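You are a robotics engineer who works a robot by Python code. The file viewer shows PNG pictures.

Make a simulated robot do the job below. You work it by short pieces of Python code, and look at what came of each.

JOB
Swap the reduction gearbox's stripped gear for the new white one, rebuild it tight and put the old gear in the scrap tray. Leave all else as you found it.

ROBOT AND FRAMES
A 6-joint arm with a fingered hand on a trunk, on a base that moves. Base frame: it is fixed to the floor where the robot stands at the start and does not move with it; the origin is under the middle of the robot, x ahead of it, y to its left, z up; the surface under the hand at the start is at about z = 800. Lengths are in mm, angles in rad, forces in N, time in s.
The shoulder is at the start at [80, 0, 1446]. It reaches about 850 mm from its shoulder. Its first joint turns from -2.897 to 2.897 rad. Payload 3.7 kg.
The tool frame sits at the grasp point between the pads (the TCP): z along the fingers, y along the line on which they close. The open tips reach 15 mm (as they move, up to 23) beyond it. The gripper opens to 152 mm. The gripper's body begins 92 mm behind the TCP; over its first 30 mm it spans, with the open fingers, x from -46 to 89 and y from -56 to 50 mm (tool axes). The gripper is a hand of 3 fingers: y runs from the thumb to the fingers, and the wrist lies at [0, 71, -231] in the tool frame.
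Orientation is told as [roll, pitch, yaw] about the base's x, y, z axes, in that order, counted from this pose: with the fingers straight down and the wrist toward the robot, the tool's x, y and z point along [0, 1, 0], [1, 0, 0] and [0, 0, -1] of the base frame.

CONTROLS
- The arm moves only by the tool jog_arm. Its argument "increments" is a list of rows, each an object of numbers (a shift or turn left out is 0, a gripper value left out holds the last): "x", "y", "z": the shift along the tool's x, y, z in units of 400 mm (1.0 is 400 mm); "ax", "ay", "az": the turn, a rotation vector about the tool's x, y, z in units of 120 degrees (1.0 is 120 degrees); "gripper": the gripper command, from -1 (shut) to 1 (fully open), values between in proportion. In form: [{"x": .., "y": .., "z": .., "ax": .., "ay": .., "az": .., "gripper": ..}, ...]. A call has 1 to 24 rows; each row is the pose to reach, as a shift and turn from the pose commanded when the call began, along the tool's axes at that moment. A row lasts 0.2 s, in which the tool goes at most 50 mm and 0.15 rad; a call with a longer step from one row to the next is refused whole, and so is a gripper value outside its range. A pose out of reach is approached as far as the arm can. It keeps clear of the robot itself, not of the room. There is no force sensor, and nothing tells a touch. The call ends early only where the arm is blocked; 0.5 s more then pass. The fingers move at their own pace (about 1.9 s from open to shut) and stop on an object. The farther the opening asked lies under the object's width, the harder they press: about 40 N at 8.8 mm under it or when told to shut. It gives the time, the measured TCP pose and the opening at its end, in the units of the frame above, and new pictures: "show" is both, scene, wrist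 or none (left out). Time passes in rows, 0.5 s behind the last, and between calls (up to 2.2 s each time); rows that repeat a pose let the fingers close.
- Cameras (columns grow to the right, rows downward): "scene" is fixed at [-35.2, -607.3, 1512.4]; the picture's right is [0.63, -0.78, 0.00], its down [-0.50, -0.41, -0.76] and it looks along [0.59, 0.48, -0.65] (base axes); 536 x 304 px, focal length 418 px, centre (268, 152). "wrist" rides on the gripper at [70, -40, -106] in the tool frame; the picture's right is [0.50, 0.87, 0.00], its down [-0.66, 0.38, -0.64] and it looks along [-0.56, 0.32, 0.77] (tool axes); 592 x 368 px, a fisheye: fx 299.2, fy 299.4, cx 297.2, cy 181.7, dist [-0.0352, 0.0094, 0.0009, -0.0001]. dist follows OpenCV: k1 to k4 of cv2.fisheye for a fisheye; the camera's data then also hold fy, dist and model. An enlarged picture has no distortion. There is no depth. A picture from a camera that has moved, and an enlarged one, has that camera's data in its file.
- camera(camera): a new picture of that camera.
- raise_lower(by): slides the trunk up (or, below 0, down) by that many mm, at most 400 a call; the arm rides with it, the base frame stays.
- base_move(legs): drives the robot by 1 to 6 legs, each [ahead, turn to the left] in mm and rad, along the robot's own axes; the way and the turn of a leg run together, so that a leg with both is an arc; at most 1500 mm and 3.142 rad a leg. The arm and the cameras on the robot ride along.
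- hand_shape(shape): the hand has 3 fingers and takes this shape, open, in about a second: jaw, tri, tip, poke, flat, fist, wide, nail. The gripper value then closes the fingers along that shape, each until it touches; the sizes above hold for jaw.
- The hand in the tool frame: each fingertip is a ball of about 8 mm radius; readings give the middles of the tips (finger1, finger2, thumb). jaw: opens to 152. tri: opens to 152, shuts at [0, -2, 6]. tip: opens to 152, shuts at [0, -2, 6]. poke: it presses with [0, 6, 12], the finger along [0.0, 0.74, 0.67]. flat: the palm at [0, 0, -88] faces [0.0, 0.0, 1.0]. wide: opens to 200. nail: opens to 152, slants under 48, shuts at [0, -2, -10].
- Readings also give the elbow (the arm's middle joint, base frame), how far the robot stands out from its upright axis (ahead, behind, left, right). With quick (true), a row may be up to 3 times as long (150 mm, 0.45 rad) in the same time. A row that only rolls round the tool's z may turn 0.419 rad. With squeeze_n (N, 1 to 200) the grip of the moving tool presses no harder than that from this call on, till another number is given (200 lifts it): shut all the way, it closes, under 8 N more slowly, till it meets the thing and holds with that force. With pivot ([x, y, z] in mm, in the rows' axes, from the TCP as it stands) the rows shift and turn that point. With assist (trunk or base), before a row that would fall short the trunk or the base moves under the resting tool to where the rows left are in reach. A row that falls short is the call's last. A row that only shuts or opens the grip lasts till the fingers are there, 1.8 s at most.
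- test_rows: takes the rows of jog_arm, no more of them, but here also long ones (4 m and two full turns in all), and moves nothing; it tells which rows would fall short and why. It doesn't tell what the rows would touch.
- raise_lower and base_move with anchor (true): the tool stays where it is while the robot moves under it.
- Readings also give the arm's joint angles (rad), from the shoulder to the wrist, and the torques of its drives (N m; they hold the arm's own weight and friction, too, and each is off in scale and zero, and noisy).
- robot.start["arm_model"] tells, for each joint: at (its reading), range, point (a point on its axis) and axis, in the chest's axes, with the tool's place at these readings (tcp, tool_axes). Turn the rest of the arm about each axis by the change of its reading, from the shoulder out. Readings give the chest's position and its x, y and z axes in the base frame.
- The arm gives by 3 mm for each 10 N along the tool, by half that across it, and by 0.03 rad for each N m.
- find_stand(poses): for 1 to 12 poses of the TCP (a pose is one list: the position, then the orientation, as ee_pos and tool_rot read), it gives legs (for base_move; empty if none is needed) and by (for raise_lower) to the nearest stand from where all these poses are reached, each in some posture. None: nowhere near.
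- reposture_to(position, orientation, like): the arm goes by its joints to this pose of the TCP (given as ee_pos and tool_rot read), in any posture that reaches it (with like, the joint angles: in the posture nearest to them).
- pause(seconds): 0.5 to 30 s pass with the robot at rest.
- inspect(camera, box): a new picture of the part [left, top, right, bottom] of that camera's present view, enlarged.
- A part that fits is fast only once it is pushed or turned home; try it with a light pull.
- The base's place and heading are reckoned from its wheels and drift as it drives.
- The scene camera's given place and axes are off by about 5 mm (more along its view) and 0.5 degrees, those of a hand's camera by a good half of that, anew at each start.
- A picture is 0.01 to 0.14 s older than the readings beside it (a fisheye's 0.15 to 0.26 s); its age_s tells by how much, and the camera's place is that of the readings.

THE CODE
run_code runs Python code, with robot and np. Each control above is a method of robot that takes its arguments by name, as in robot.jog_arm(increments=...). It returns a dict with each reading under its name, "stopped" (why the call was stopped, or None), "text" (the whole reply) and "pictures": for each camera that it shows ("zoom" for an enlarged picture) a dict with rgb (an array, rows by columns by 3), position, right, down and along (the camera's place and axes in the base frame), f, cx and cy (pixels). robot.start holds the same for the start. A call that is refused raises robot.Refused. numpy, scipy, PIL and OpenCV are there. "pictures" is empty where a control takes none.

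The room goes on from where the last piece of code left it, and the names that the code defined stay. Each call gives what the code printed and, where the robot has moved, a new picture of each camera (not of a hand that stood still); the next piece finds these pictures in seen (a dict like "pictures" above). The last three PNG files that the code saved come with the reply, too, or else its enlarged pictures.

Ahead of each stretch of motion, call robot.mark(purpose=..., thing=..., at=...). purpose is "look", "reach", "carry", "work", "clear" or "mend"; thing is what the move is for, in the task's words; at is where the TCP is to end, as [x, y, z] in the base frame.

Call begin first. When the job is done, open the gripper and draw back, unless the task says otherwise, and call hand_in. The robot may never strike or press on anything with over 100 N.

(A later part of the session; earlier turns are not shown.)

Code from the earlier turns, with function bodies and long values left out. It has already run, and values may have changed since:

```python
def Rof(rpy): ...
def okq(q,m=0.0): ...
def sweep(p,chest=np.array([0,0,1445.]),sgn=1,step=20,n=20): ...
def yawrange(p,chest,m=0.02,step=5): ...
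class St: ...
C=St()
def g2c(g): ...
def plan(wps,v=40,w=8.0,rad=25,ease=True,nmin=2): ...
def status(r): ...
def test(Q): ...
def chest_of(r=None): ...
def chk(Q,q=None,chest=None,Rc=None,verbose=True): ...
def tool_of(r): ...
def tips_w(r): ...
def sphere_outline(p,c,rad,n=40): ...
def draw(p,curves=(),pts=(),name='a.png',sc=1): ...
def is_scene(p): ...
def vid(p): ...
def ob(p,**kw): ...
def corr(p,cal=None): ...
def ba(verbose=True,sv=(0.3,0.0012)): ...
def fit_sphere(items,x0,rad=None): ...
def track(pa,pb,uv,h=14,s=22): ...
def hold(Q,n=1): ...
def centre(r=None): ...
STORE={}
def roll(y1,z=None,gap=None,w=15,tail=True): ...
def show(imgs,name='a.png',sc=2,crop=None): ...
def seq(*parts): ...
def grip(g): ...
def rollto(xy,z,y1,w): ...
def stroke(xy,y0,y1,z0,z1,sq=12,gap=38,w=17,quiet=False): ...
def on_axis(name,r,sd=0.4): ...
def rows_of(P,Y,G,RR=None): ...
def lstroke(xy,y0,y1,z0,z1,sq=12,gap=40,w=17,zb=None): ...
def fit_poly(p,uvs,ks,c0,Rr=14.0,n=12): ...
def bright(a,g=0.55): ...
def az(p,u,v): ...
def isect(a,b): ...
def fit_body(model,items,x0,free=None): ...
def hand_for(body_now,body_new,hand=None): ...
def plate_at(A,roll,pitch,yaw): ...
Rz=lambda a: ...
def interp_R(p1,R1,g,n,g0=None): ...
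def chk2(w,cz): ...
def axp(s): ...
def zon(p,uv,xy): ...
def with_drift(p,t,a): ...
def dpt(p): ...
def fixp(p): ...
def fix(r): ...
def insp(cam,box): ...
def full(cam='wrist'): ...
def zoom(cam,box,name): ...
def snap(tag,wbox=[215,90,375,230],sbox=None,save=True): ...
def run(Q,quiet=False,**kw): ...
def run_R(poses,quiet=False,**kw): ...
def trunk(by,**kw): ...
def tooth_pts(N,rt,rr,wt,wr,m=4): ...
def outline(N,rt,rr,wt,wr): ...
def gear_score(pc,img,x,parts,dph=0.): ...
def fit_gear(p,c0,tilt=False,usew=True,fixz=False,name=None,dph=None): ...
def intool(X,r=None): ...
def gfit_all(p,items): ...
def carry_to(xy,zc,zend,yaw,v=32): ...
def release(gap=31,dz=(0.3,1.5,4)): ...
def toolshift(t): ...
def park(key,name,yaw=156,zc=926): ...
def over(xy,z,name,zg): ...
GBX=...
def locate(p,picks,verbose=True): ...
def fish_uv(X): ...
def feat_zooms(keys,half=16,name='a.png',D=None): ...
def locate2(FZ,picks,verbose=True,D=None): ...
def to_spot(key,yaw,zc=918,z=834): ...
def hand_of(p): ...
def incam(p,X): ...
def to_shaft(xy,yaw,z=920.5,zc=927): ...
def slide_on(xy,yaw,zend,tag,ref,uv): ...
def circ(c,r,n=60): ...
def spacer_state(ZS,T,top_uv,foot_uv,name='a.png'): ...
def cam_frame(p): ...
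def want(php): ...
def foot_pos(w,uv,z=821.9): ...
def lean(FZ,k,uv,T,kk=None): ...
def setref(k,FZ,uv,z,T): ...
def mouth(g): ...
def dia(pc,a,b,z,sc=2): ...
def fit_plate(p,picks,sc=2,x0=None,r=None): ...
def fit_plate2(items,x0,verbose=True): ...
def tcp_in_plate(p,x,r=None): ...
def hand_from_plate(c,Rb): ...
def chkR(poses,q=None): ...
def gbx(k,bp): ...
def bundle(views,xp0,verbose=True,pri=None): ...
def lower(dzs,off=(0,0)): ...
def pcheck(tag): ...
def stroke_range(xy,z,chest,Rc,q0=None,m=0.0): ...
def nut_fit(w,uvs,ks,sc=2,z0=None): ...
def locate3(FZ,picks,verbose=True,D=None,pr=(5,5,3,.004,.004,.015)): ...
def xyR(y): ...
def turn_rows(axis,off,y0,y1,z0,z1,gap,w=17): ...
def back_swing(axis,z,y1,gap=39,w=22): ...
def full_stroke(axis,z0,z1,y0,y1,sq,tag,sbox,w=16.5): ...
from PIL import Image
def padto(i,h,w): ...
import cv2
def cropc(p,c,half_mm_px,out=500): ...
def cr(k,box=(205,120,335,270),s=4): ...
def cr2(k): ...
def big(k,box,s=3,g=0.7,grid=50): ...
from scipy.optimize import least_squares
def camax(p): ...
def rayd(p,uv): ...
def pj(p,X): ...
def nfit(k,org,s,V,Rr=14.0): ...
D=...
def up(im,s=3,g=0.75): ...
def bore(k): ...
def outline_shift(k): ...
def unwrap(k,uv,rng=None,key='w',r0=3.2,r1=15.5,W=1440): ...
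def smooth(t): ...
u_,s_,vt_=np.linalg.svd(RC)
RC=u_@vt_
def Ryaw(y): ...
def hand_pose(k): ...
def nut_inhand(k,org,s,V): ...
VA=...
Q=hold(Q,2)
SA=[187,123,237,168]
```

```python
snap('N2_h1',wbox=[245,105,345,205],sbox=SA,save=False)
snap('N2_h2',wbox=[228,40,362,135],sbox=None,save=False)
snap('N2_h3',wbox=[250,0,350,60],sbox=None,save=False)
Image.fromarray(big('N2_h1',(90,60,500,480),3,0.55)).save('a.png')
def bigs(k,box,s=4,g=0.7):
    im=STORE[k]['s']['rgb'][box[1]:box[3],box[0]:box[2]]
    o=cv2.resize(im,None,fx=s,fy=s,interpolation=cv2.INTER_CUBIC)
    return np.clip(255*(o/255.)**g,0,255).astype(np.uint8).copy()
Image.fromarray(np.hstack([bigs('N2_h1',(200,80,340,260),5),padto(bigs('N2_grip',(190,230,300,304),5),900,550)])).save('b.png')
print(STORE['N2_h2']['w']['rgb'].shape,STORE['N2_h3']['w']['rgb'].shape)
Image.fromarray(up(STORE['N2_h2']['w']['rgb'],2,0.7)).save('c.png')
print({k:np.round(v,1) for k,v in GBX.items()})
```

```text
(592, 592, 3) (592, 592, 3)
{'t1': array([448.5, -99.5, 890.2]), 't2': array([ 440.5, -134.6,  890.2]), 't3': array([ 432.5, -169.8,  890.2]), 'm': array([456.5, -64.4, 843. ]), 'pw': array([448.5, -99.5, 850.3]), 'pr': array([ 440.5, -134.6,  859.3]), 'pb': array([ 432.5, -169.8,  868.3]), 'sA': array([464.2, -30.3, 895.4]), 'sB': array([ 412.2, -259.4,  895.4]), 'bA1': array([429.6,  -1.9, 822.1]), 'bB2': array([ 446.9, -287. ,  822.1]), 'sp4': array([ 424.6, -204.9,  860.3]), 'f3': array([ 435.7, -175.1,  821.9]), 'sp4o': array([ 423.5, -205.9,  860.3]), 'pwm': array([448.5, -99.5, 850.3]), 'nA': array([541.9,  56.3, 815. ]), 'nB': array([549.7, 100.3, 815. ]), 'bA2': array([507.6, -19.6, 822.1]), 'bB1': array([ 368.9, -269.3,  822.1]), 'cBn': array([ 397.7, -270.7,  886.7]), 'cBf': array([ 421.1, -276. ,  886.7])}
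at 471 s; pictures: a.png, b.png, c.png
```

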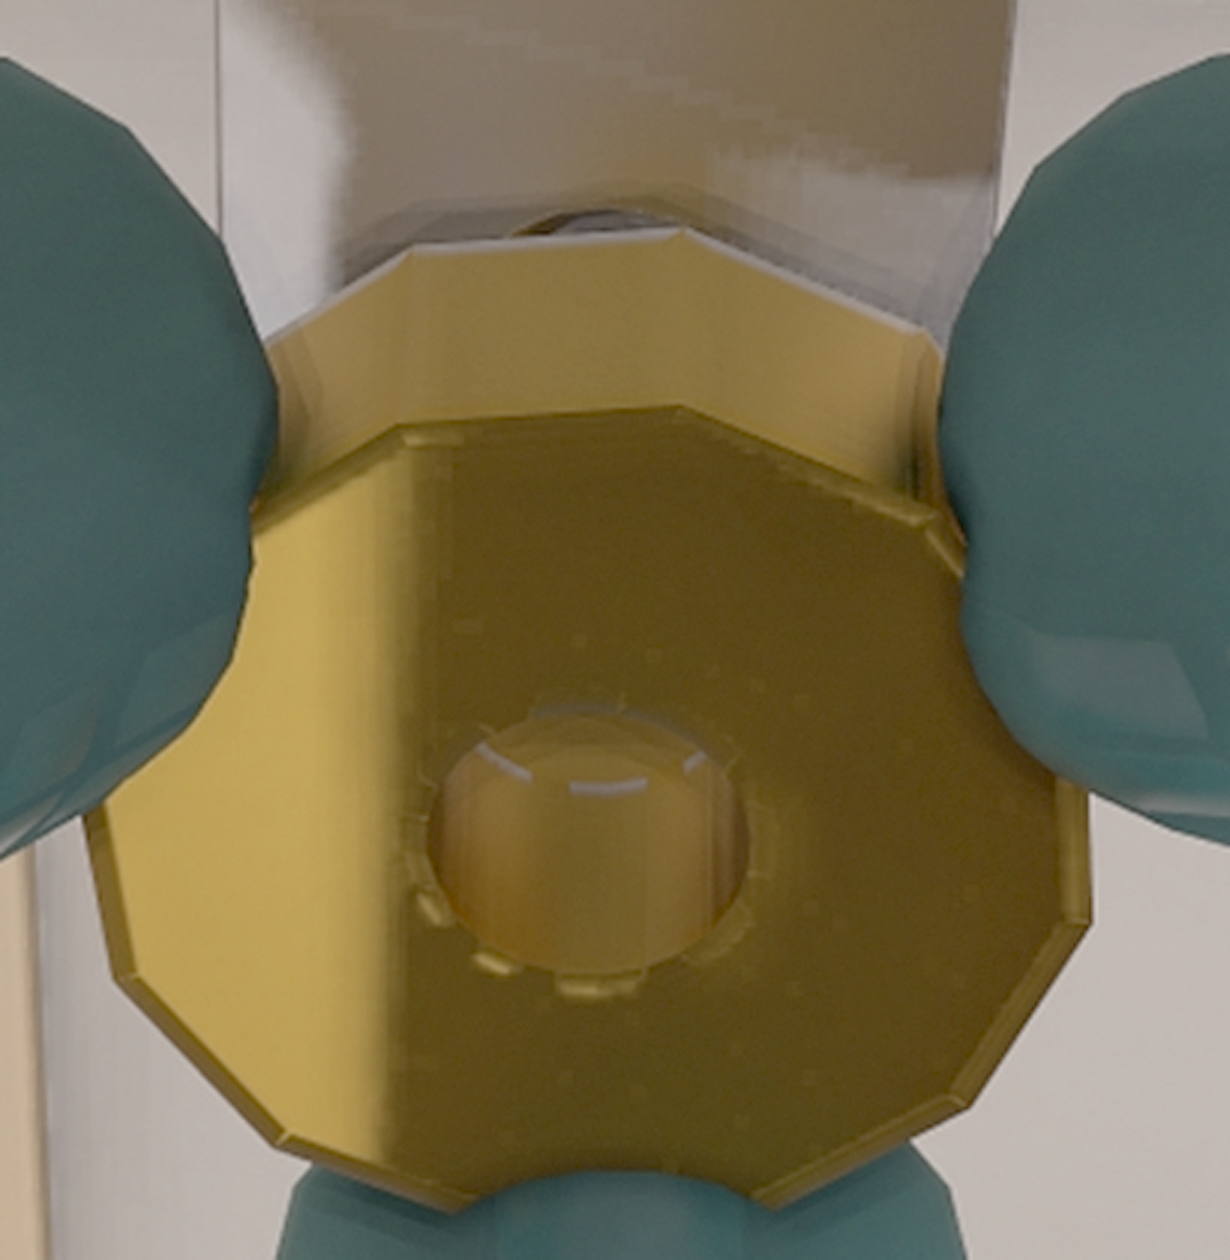

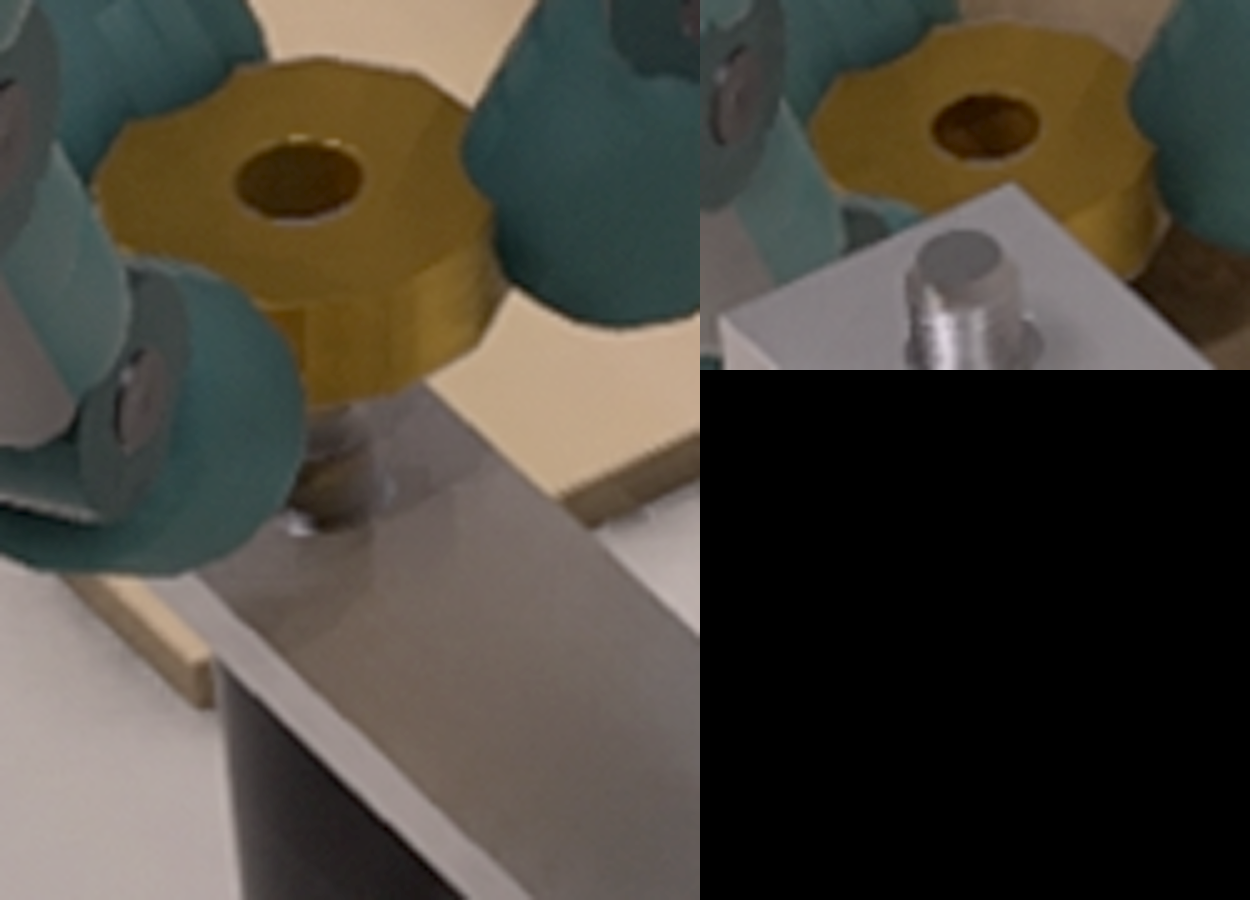

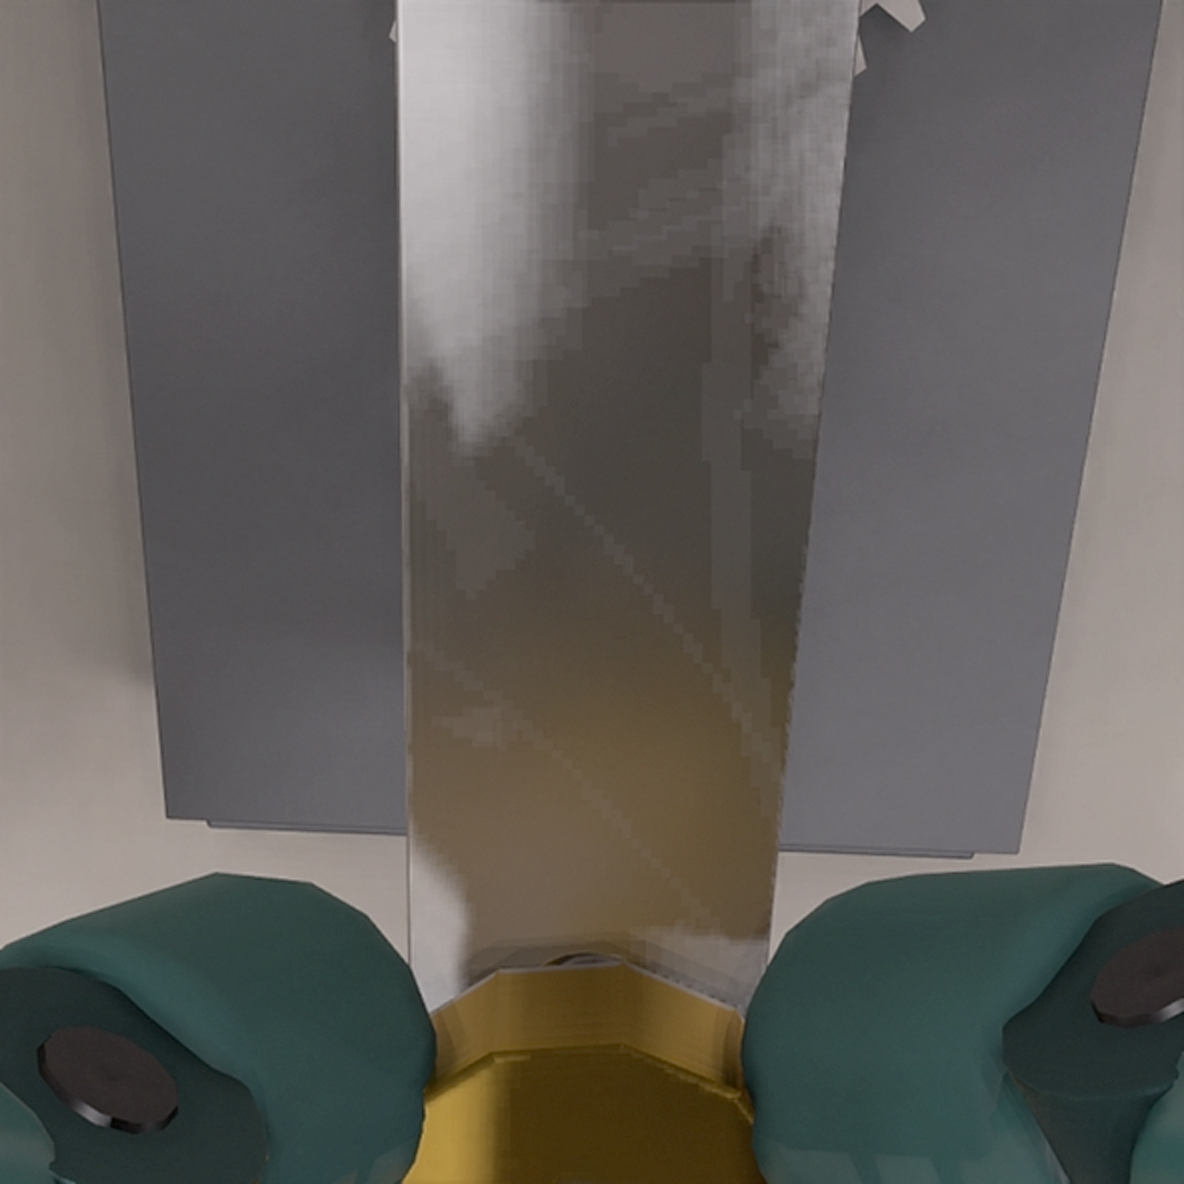

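```python
V2={0:(681,406),1:(937,507),3:(1094,922),4:(971,1107),7:(276,1146),8:(114,976),11:(401,425)}
print('inhand',nut_inhand('N2_h1',(90,60),3,V2))
xn,e=nfit('N2_h1',np.array((90,60)),3,V2)
p=STORE['N2_h2']['w']
def camloc(p,obs):
    def res(c): return np.concatenate([pj(p,X-c)-np.array(uv) for X,uv in obs])
    r=least_squares(res,np.array(p['position'],float));return r.x,np.round(r.fun,2)
cpos,rs=camloc(p,[(GBX['bA2'],(83.3,408.8)),(GBX['bA1'],(508.8,426.3))]);print('cam',cpos-np.array(p['position']),rs)
for sc in [1.0,0.99]:
    print('nut-stud (wrist)',sc,np.round(cpos+xn[:3]*sc-GBX['sA'],2))
s1=STORE['N2_grip']['s'];s2=STORE['N2_h1']['s'];c0=np.array(s1['position'])
d=rayd(s1,(241.4,280.8));Xs=c0+d*(895.4-c0[2])/d[2]
d=rayd(s2,(259.3,115.6))
for z in [912,913,914,915,916]:
    Xn=c0+d*(z-c0[2])/d[2];print('scene z',z,np.round(Xn-Xs,2))
print('stud in scene',np.round(Xs,1))
```

```text
inhand (array([464.8, -25.6, 913.8]), array([ 2.43,  1.38, -6.18]), array([-2.62, -0.96,  6.18]), np.float64(9.5), np.float64(0.65))
cam [-0.02 -5.03  0.81] [ 0.03 -0.57 -0.03  0.58]
nut-stud (wrist) 1.0 [ 0.55 -0.35 19.22]
nut-stud (wrist) 0.99 [ 0.38 -1.16 20.34]
scene z 912 [ 2.67  1.76 16.6 ]
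scene z 913 [ 1.84  0.8  17.6 ]
scene z 914 [ 1.02 -0.15 18.6 ]
scene z 915 [ 0.19 -1.11 19.6 ]
scene z 916 [-0.64 -2.06 20.6 ]
stud in scene [459.6 -35.4 895.4]
at 471 s; pictures: none, as the robot has not moved
```

```python
print(xyR(140), turn_rows(np.array([0,0.]),np.array([-0.1,-1.2]),140,100,900,900,0)[[0,-1]])
Q=np.array([[462.1,-27.6,917,140,0],[462.1,-27.6,914,140,0],[462.1,-27.6,911,140,0],[462.1,-27.6,908.8,140,0],[462.1,-27.6,907.8,140,0],[462.1,-27.6,907.8,140,0]])
run(Q)
snap('N2_on',wbox=[245,105,345,205],sbox=SA)
```

```text
[[-0.64 -0.77  0.  ]
 [-0.77  0.64  0.  ]
 [ 0.    0.   -1.  ]] [[ -0.88   0.82 900.   132.     0.  ]
 [ -0.31   1.16 900.   100.     0.  ]]
t 472.5 pos [461.5, -26.1, 910.4] rot [ -0.23   0.23 139.84] gap 23.2 stopped None | err [-0.6  1.5  2.6]
  tips [[16.2, 8.9, 6.2], [-15.6, 9.5, 5.7], [0.3, -20.1, 6.5]] q [-1.147, 0.232, 0.0, 1.436, -0.559, -1.232, -2.18] tq [-2.49, 11.04, -1.11, 6.21, -0.35, 0.37, 0.25] chest [-8.4, 14.3, 1473.7]
at 472 s; pictures: scene, wrist, a.png, b.png
```

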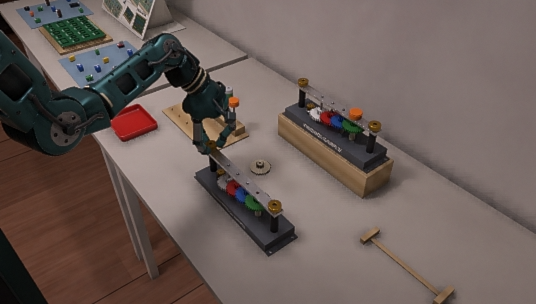

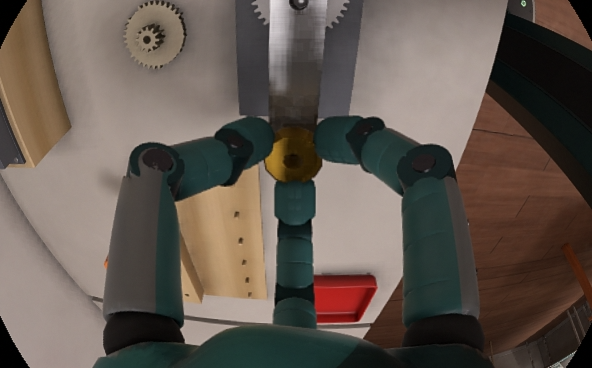

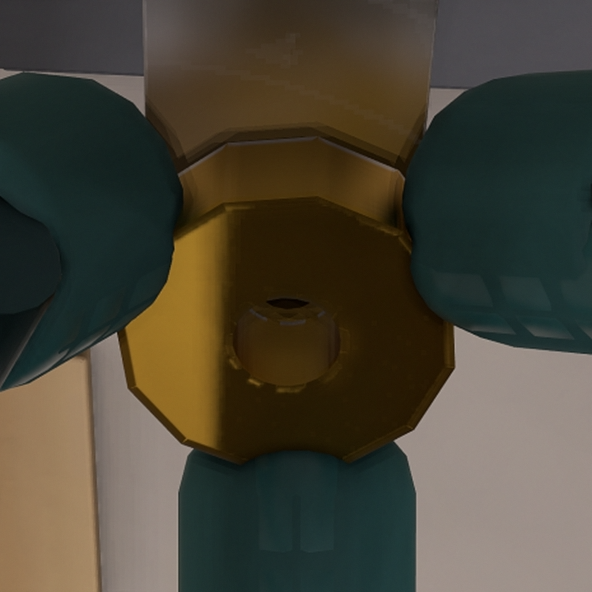

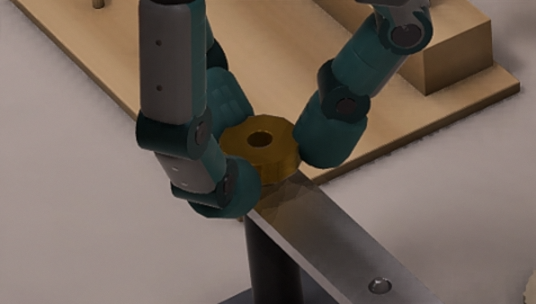

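```python
s2=STORE['N2_on']['s'];d=rayd(s2,(260,138.2))
for z in [904,905,906,907]:
    Xn=c0+d*(z-c0[2])/d[2];print('scene z',z,np.round(Xn-Xs,2))
offA=np.array([-0.1,-1.2]);axA=np.array([462.1,-27.6])+xyR(140)[:2,:2]@offA;print(axA)
Qall=turn_rows(axA,offA,140,-163,907.3,905.6,0,16.5);print(chk(Qall,verbose=False),np.round(Qall[0],1))
if chk(Qall,verbose=False)[0]:
    robot.mark(purpose="work",thing="second gearbox nut (start it on the thread)",at=[*axA,905.6])
    Q=hold(turn_rows(axA,offA,140,17,907.2,906.3,0,15),1);run(Q)
    snap('N2_half',wbox=[245,105,345,205],sbox=SA)
```

```text
scene z 904 [0.71 0.46 8.6 ]
scene z 905 [-0.1  -0.48  9.6 ]
scene z 906 [-0.92 -1.42 10.6 ]
scene z 907 [-1.73 -2.36 11.6 ]
[463.08 -28.29]
(True, array([-0.96,  0.17,  0.  ,  1.5 ,  0.22, -1.01,  2.8 ])) [462.2 -27.4 907.2 130.4   0. ]
t 475.2 pos [462.6, -27.3, 909.5] rot [-0.23  0.06 16.89] gap 25.2 stopped None | err [-1.6   0.55  3.2 ]
  tips [[15.8, 8.8, 5.2], [-15.9, 8.7, 5.3], [0.0, -19.9, 5.1]] q [-1.051, 0.724, 0.0, 0.583, -0.145, -1.991, -0.211] tq [-3.78, 14.93, -1.49, 3.85, 0.81, -0.7, -0.02] chest [-10.2, 12.8, 1474.4]
at 475 s; pictures: scene, wrist, a.png, b.png
```

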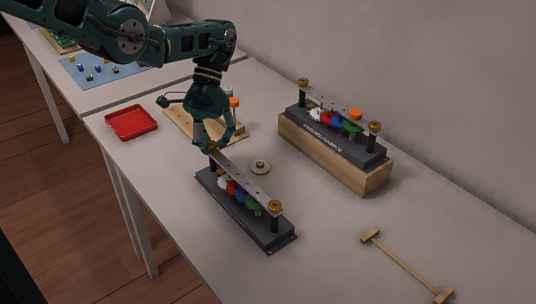

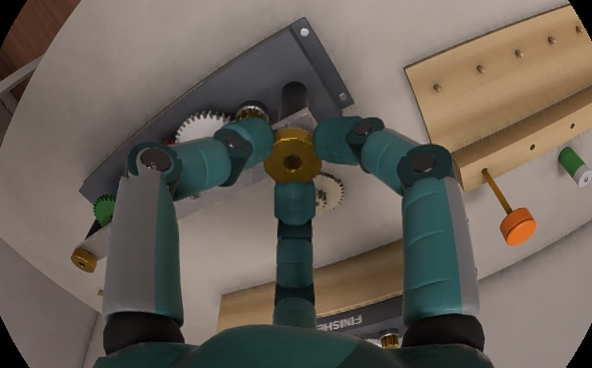

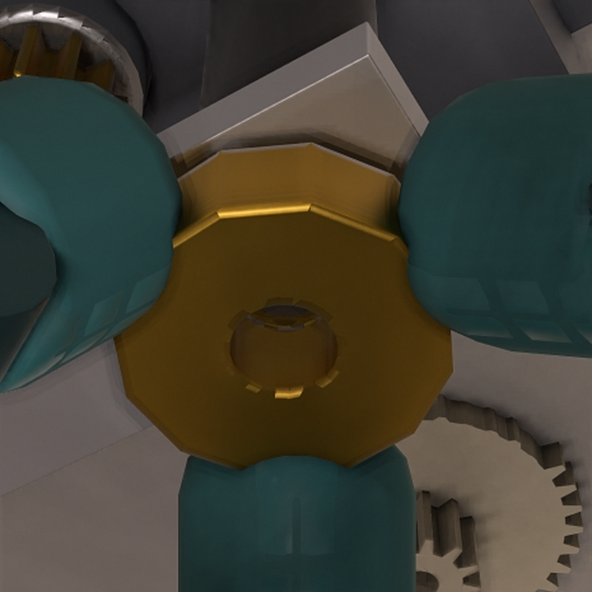

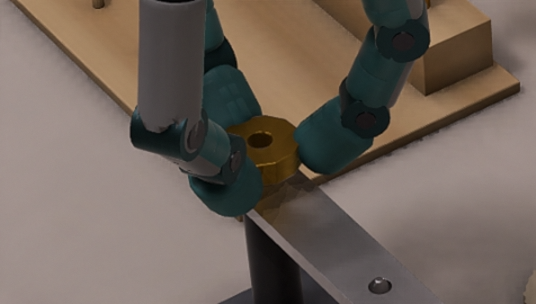

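```python
Q=hold(turn_rows(axA,offA,17,-163,906.3,905.6,0,16.5),1);run(Q)
snap('N2_s1',wbox=[235,100,355,220],sbox=SA,save=False)
axA2=np.array([462.9,-28.2])
robot.mark(purpose="reach",thing="second gearbox nut (regrip for the next stroke)",at=[*axA2,906.0])
Qb=back_swing(axA2,906.0,171);print(np.round(Qb[:3],1),np.round(Qb[-1],1),chk(Qb,verbose=False)[0])
run(Qb)
snap('N2_o2',wbox=[235,100,355,220],sbox=SA,save=False)
Image.fromarray(np.hstack([STORE['N2_s1']['w']['rgb'],STORE['N2_o2']['w']['rgb']])).save('a.png')
Image.fromarray(np.hstack([STORE['N2_s1']['s']['rgb'],STORE['N2_o2']['s']['rgb']])).save('b.png')
```

```text
t 478.3 pos [460.3, -27.5, 907.9] rot [   0.      0.34 -162.85] gap 25.0 stopped None | err [-1.67  1.24  2.3 ]
  tips [[15.8, 8.8, 5.2], [-15.9, 8.7, 5.3], [0.0, -18.6, 4.8]] q [-0.965, 0.169, 0.0, 1.517, 0.222, -1.014, 2.798] tq [-2.48, 9.55, -1.33, 4.93, 0.33, 0.32, 0.28] chest [-9.8, 13.7, 1473.6]
[[ 462.   -28.7  905.6 -163.    39. ]
 [ 462.4  -28.5  906.2 -150.5   39. ]
 [ 462.9  -28.2  906.2 -129.6   39. ]] [462.9 -28.2 906.  171.   39. ] True
t 483.1 pos [462.9, -26.9, 909.5] rot [  0.34   0.34 171.18] gap 39.9 stopped None | err [0.  1.3 3.5]
  tips [[24.1, 13.9, 6.4], [-23.8, 14.3, 5.9], [0.0, -26.6, 5.7]] q [-1.061, 0.171, 0.0, 1.515, -0.201, -1.007, -2.84] tq [-2.13, 10.04, -1.49, 6.43, 0.07, 0.49, 0.31] chest [-9.4, 13.7, 1473.6]
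at 483 s; pictures: scene, wrist, a.png, b.png
```

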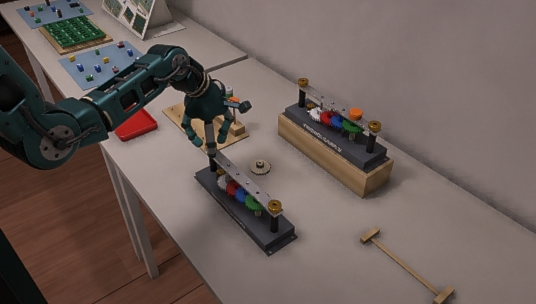

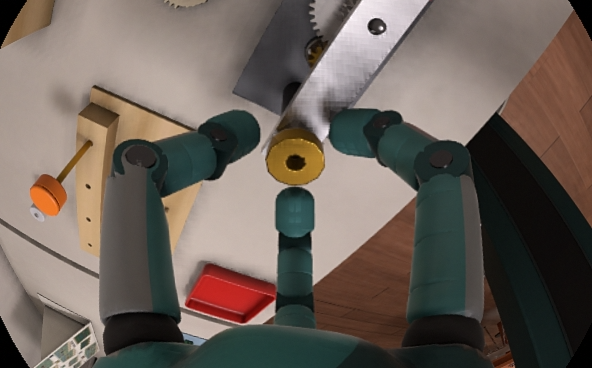

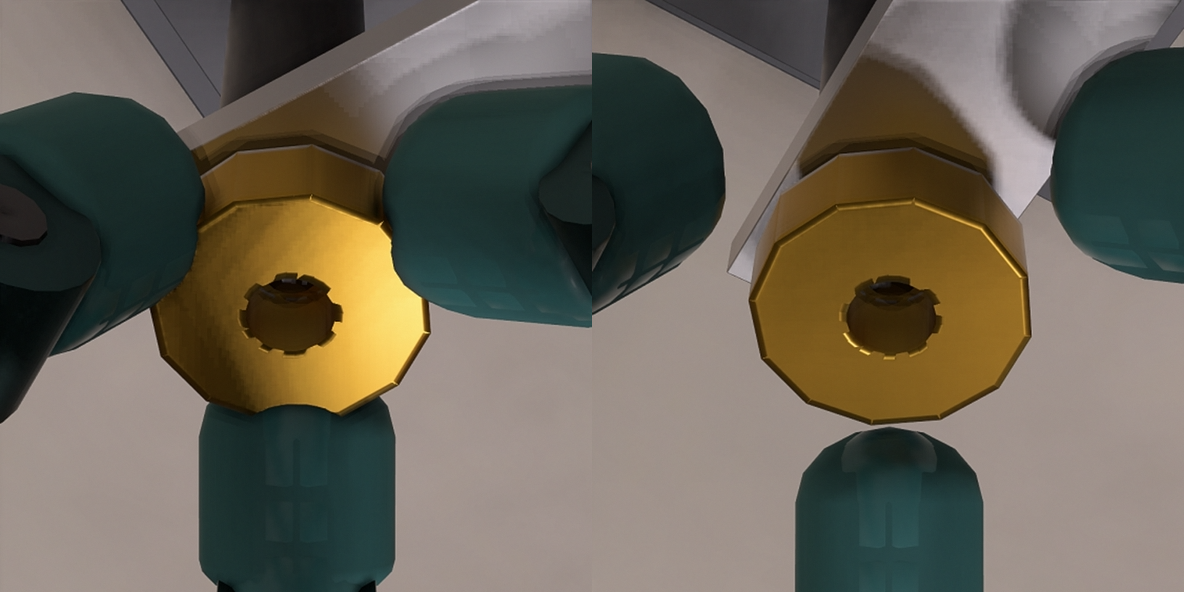

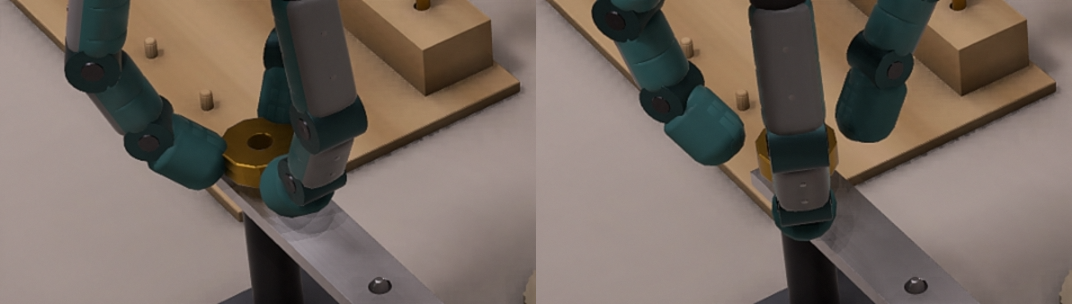

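```python
robot.mark(purpose="work",thing="second gearbox nut (screw it down)",at=[*axA2,905.0])
full_stroke(axA2,906.0,905.0,171,-163,12,'N2_s2',SA)
robot.mark(purpose="reach",thing="second gearbox nut (regrip for the next stroke)",at=[*axA2,905.2])
run(back_swing(axA2,905.2,171))
robot.mark(purpose="work",thing="second gearbox nut (screw it down)",at=[*axA2,904.5])
full_stroke(axA2,905.2,904.5,171,-163,12,'N2_s3',SA)
Image.fromarray(np.vstack([np.hstack([STORE[k]['w']['rgb'] for k in ['N2_s2g','N2_s2e']]),np.hstack([STORE[k]['w']['rgb'] for k in ['N2_s3g','N2_s3e']])])).save('a.png')
Image.fromarray(np.hstack([bigs(k,(210,100,330,220),4) for k in ['N2_s1','N2_s2e','N2_s3e']])).save('b.png')
```

```text
t 489.8 pos [463.3, -27.9, 907.8] rot [  -0.06    0.52 -163.08] gap 24.2 stopped None | err [0.4 0.3 2.8]
  tips [[16.3, 9.0, 6.2], [-16.1, 10.0, 5.9], [0.6, -19.1, 4.2]] q [-0.965, 0.173, 0.0, 1.508, 0.22, -1.005, 2.801] tq [-3.37, 10.66, -1.67, 6.07, 1.09, 0.39, 0.62] chest [-9.3, 13.2, 1473.6]
t 494.8 pos [463.6, -27.4, 906.0] rot [  0.11   0.4  171.24] gap 39.6 stopped None | err [0.7 0.8 0.8]
  tips [[23.4, 14.5, 5.9], [-24.4, 14.6, 6.5], [-0.3, -27.4, 6.0]] q [-1.058, 0.169, 0.0, 1.511, -0.195, -1.0, -2.841] tq [-2.45, 9.46, -1.35, 6.18, 0.02, 0.53, 0.28] chest [-9.7, 14.8, 1474.1]
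t 501.7 pos [463.6, -27.3, 905.6] rot [   0.06    0.46 -162.91] gap 24.6 stopped None | err [0.7 0.9 1.1]
  tips [[17.0, 10.4, 5.9], [-15.6, 8.9, 5.4], [-0.1, -17.9, 4.7]] q [-0.967, 0.171, 0.0, 1.508, 0.222, -1.002, 2.798] tq [-2.41, 12.32, -1.32, 7.72, 0.11, 1.17, 0.19] chest [-10.0, 14.9, 1474.1]
at 502 s; pictures: scene, wrist, a.png, b.png
```

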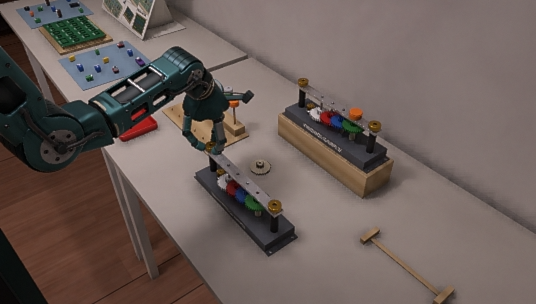

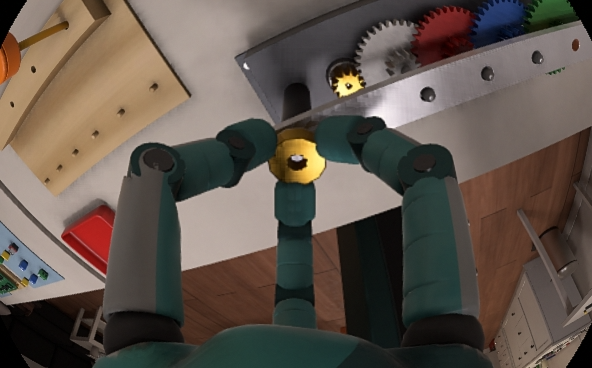

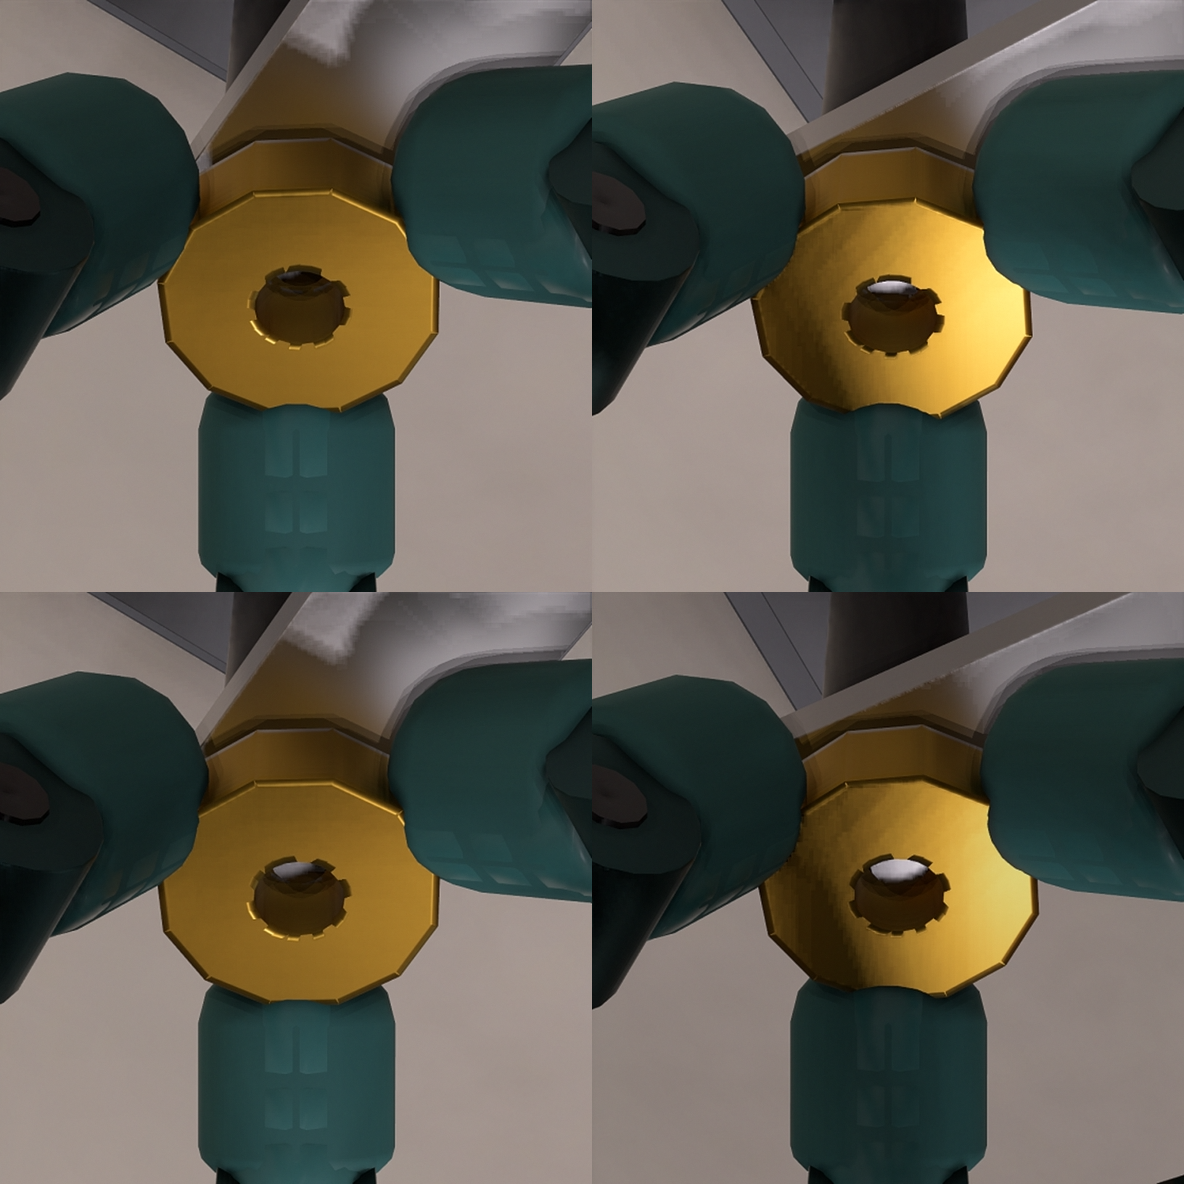

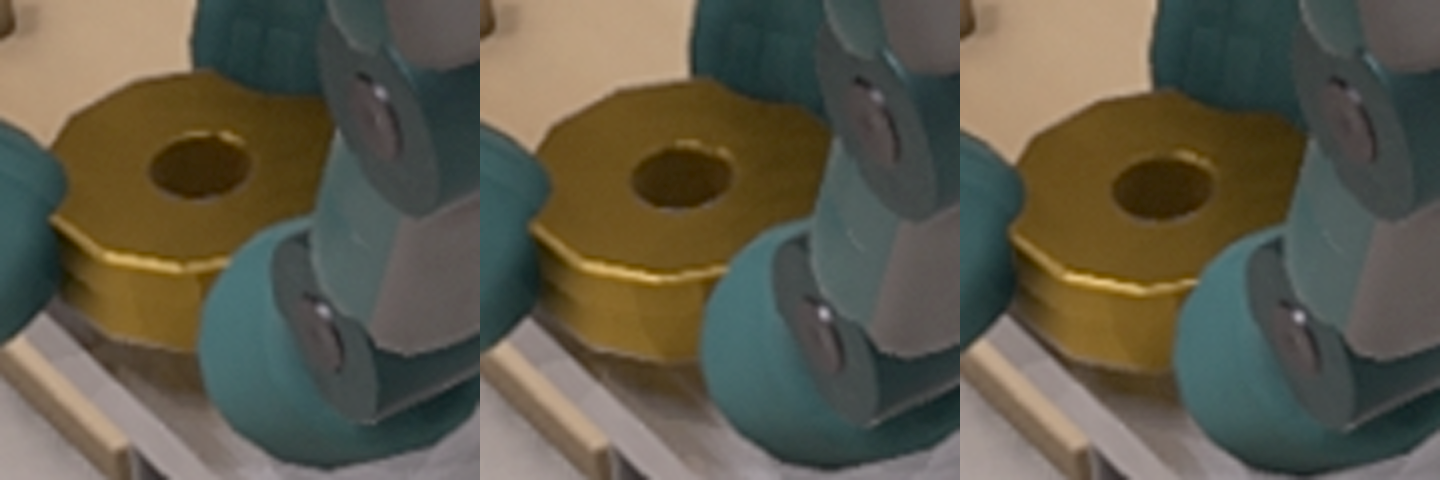

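```python
robot.mark(purpose="reach",thing="second gearbox nut (regrip for the next stroke)",at=[*axA2,904.9])
run(back_swing(axA2,904.9,171))
robot.mark(purpose="work",thing="second gearbox nut (screw it down)",at=[*axA2,904.6])
full_stroke(axA2,904.9,904.6,171,-163,12,'N2_s4',SA)
Image.fromarray(np.hstack([STORE[k]['w']['rgb'] for k in ['N2_s4g','N2_s4e']])).save('a.png')
Image.fromarray(np.hstack([bigs(k,(210,100,330,220),4) for k in ['N2_s2e','N2_s3e','N2_s4e']])).save('b.png')
```

```text
t 506.7 pos [462.8, -27.8, 908.7] rot [ -0.06   0.29 170.96] gap 38.1 stopped None | err [-0.1  0.4  3.8]
  tips [[23.3, 13.3, 5.8], [-24.2, 14.6, 5.8], [-0.3, -28.6, 6.2]] q [-1.056, 0.171, 0.0, 1.511, -0.195, -1.004, -2.84] tq [-2.57, 10.43, -1.28, 5.84, 0.06, 0.57, 0.18] chest [-9.9, 14.6, 1474.1]
t 513.1 pos [463.2, -27.7, 907.4] rot [   0.17    0.4  -163.31] gap 22.9 stopped None | err [0.3 0.5 2.8]
  tips [[17.2, 10.4, 5.7], [-16.6, 10.0, 6.0], [0.5, -18.5, 5.9]] q [-0.967, 0.171, 0.0, 1.51, 0.213, -1.004, 2.806] tq [-3.22, 13.12, -1.66, 7.68, 0.59, 1.2, 0.4] chest [-9.3, 14.0, 1472.7]
at 513 s; pictures: scene, wrist, a.png, b.png
```

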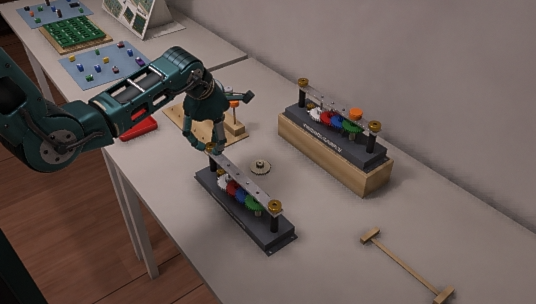

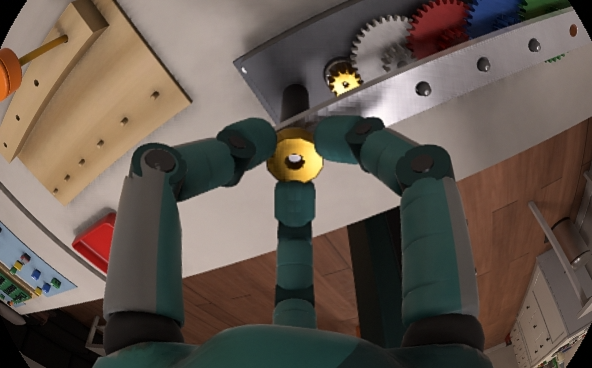

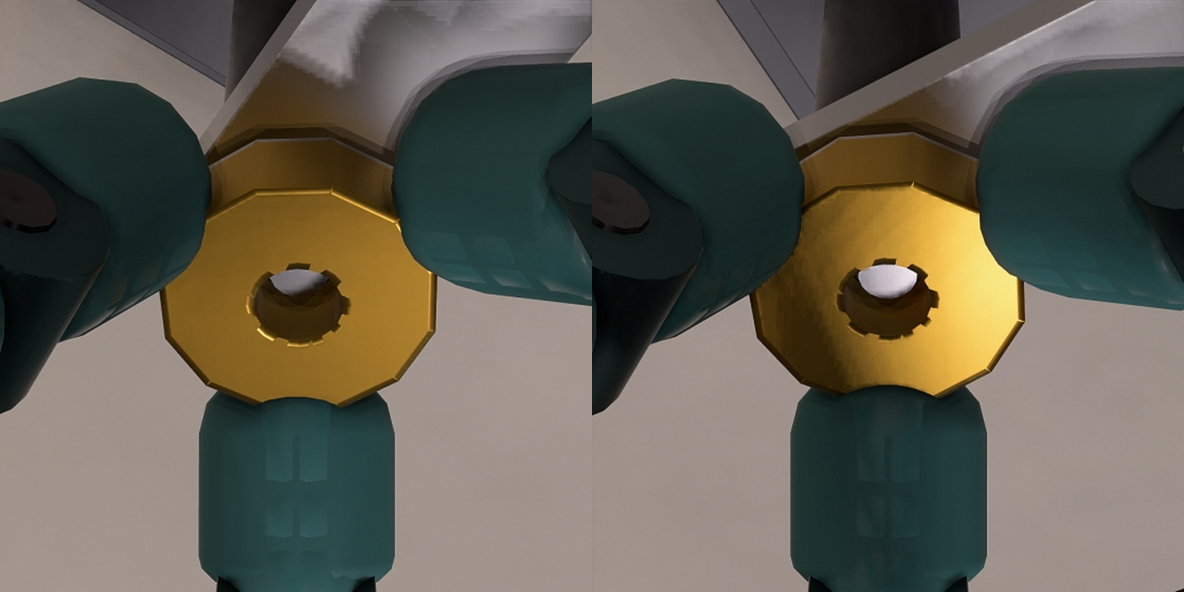

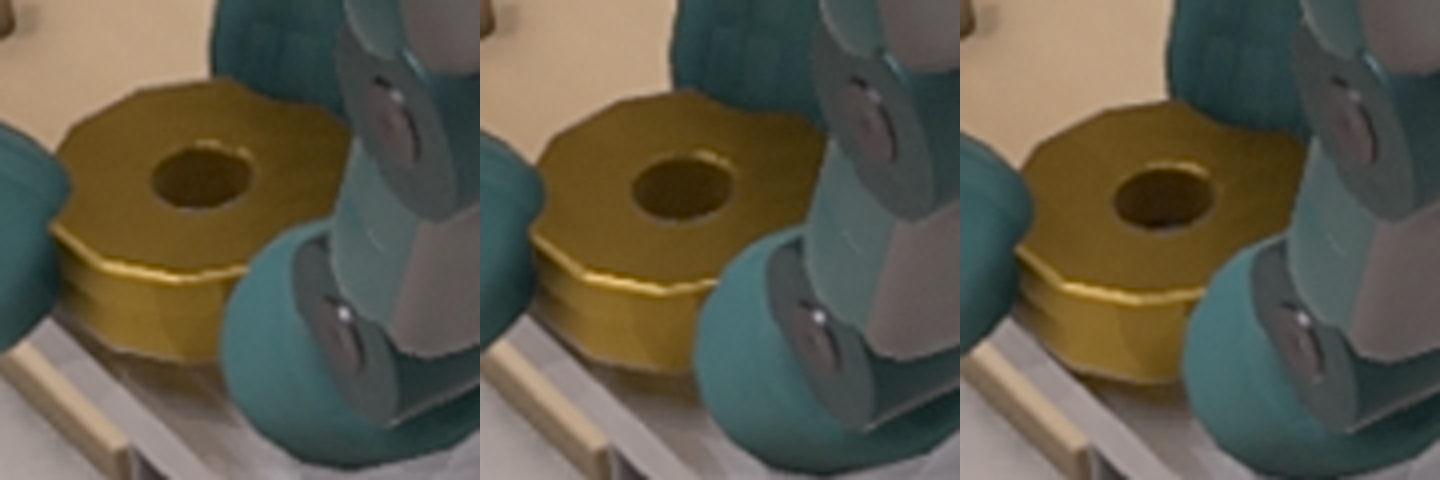

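```python
robot.mark(purpose="reach",thing="second gearbox nut (regrip for the last stroke)",at=[*axA2,903.8])
Qb=back_swing(axA2,904.8,82);Qb=np.vstack([Qb[:-1],[[*axA2,903.8,82,38]]*2]) ;run(Qb)
robot.mark(purpose="work",thing="second gearbox nut (screw it tight)",at=[*axA2,903.5])
full_stroke(axA2,903.8,903.6,82,-62,15,'N2_s5',SA)
Image.fromarray(np.hstack([STORE[k]['w']['rgb'] for k in ['N2_s5g','N2_s5e']])).save('a.png')
```

```text
t 517.4 pos [463.5, -27.1, 908.1] rot [-0.06 -0.06 81.98] gap 39.4 stopped None | err [0.6 1.1 4.3]
  tips [[23.5, 13.8, 6.3], [-23.3, 13.8, 6.6], [-0.2, -27.9, 5.6]] q [-1.169, 0.469, 0.0, 1.054, -0.66, -1.756, -1.267] tq [-2.67, 12.57, -1.78, 5.1, -0.29, -0.35, 0.35] chest [-8.9, 14.4, 1472.7]
t 521.3 pos [461.6, -27.7, 905.7] rot [  0.11  -0.23 -62.01] gap 23.9 stopped None | err [-1.3  0.5  2.1]
  tips [[16.6, 8.5, 5.5], [-16.9, 9.4, 5.3], [-0.5, -19.8, 6.3]] q [-0.876, 0.531, 0.0, 0.944, 0.593, -1.845, 1.054] tq [-3.19, 13.98, -1.46, 5.44, 1.2, -0.4, 0.29] chest [-8.8, 14.5, 1472.7]
at 521 s; pictures: scene, wrist, a.png
```

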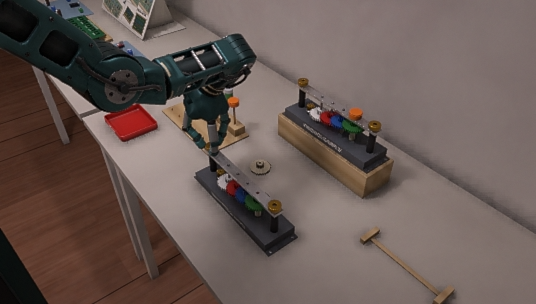

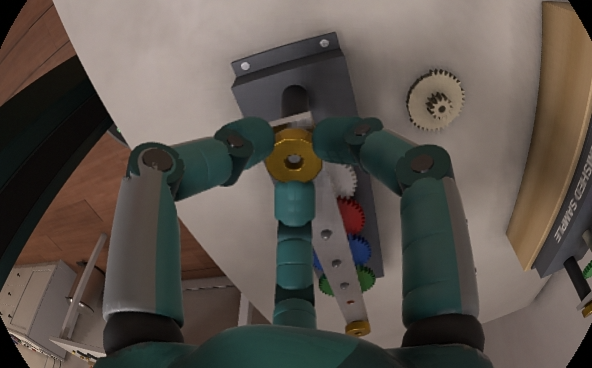

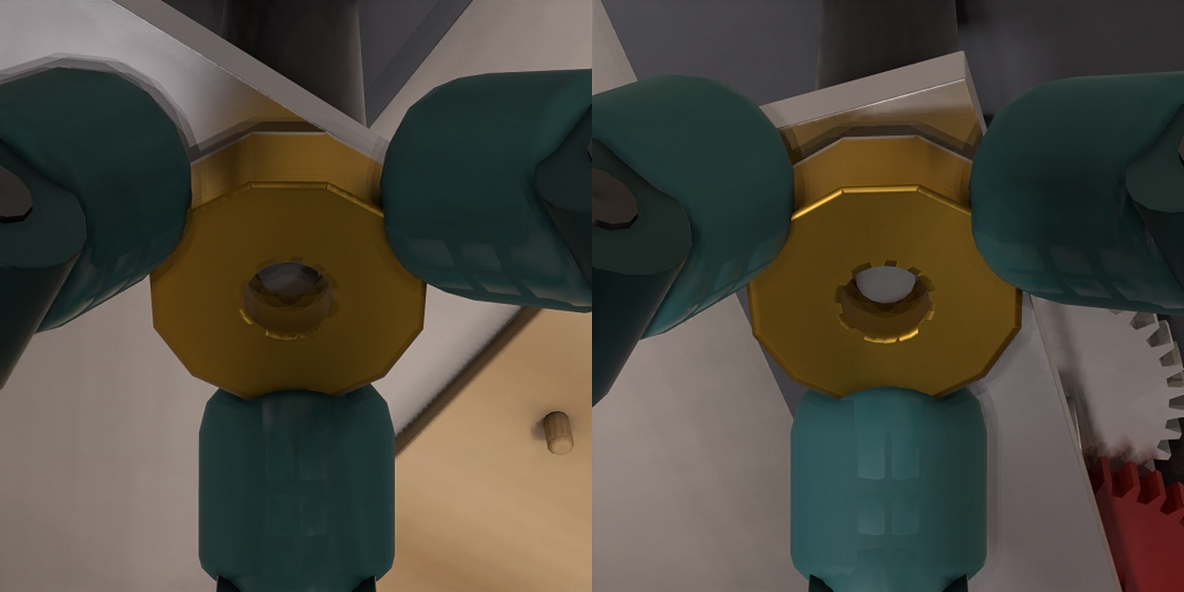

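```python
Q=np.vstack([[[*axA2,903.4,-62,0]]*2,hold(turn_rows(axA2,np.zeros(2),-62,-124,903.4,903.4,0,9),1)])
run(Q,squeeze_n=30)
snap('N2_s5f',wbox=[235,100,355,220],sbox=SA,save=False)
Image.fromarray(STORE['N2_s5f']['w']['rgb']).save('a.png')
```

```text
t 524.0 pos [463.3, -29.1, 906.8] rot [   0.06    0.06 -123.77] gap 24.7 stopped None | err [ 0.4 -0.9  3.4]
  tips [[15.1, 9.1, 4.6], [-16.3, 9.4, 4.9], [0.1, -18.5, 4.5]] q [-0.869, 0.269, 0.0, 1.367, 0.623, -1.309, 2.005] tq [-3.52, 10.84, -1.15, 6.03, 1.36, -0.05, 0.63] chest [-9.0, 13.3, 1473.7]
at 524 s; pictures: scene, wrist, a.png
```

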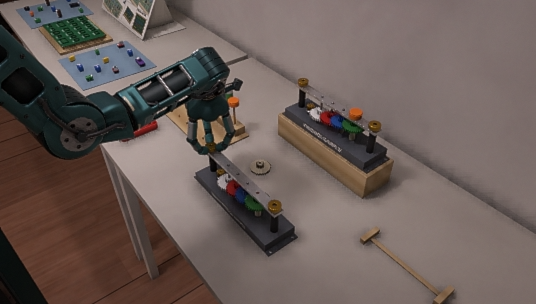

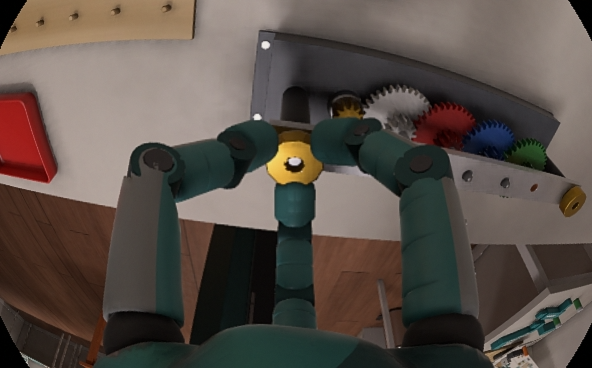

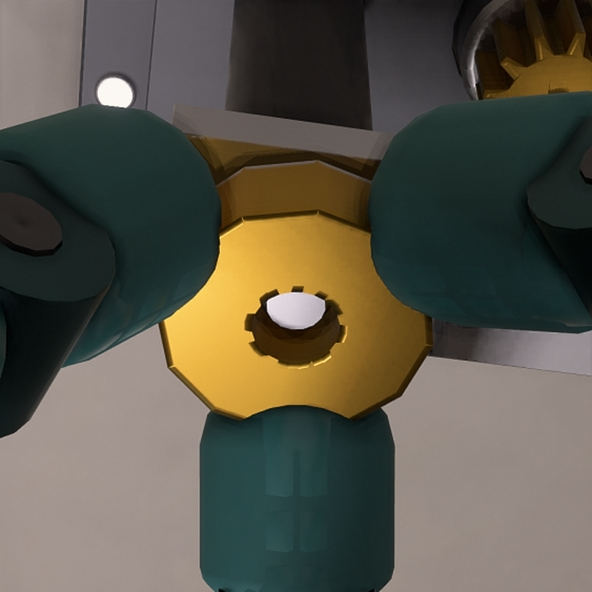

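```python
Q=hold(turn_rows(axA2,np.zeros(2),-124,-163,903.7,904.0,0,8),1);run(Q)
snap('N2_s5h',wbox=[235,100,355,220],sbox=SA,save=False)
Image.fromarray(STORE['N2_s5h']['w']['rgb']).save('a.png')
```

```text
t 525.9 pos [463.5, -29.7, 906.3] rot [   0.      0.11 -162.05] gap 24.4 stopped None | err [ 0.6 -1.5  2.3]
  tips [[15.0, 8.7, 5.5], [-17.1, 9.7, 6.3], [-0.4, -17.0, 3.8]] q [-0.962, 0.176, 0.0, 1.499, 0.234, -1.011, 2.775] tq [-5.11, 10.52, -1.11, 6.28, 1.67, 0.46, 1.15] chest [-8.5, 12.6, 1474.8]
at 526 s; pictures: scene, wrist, a.png
```

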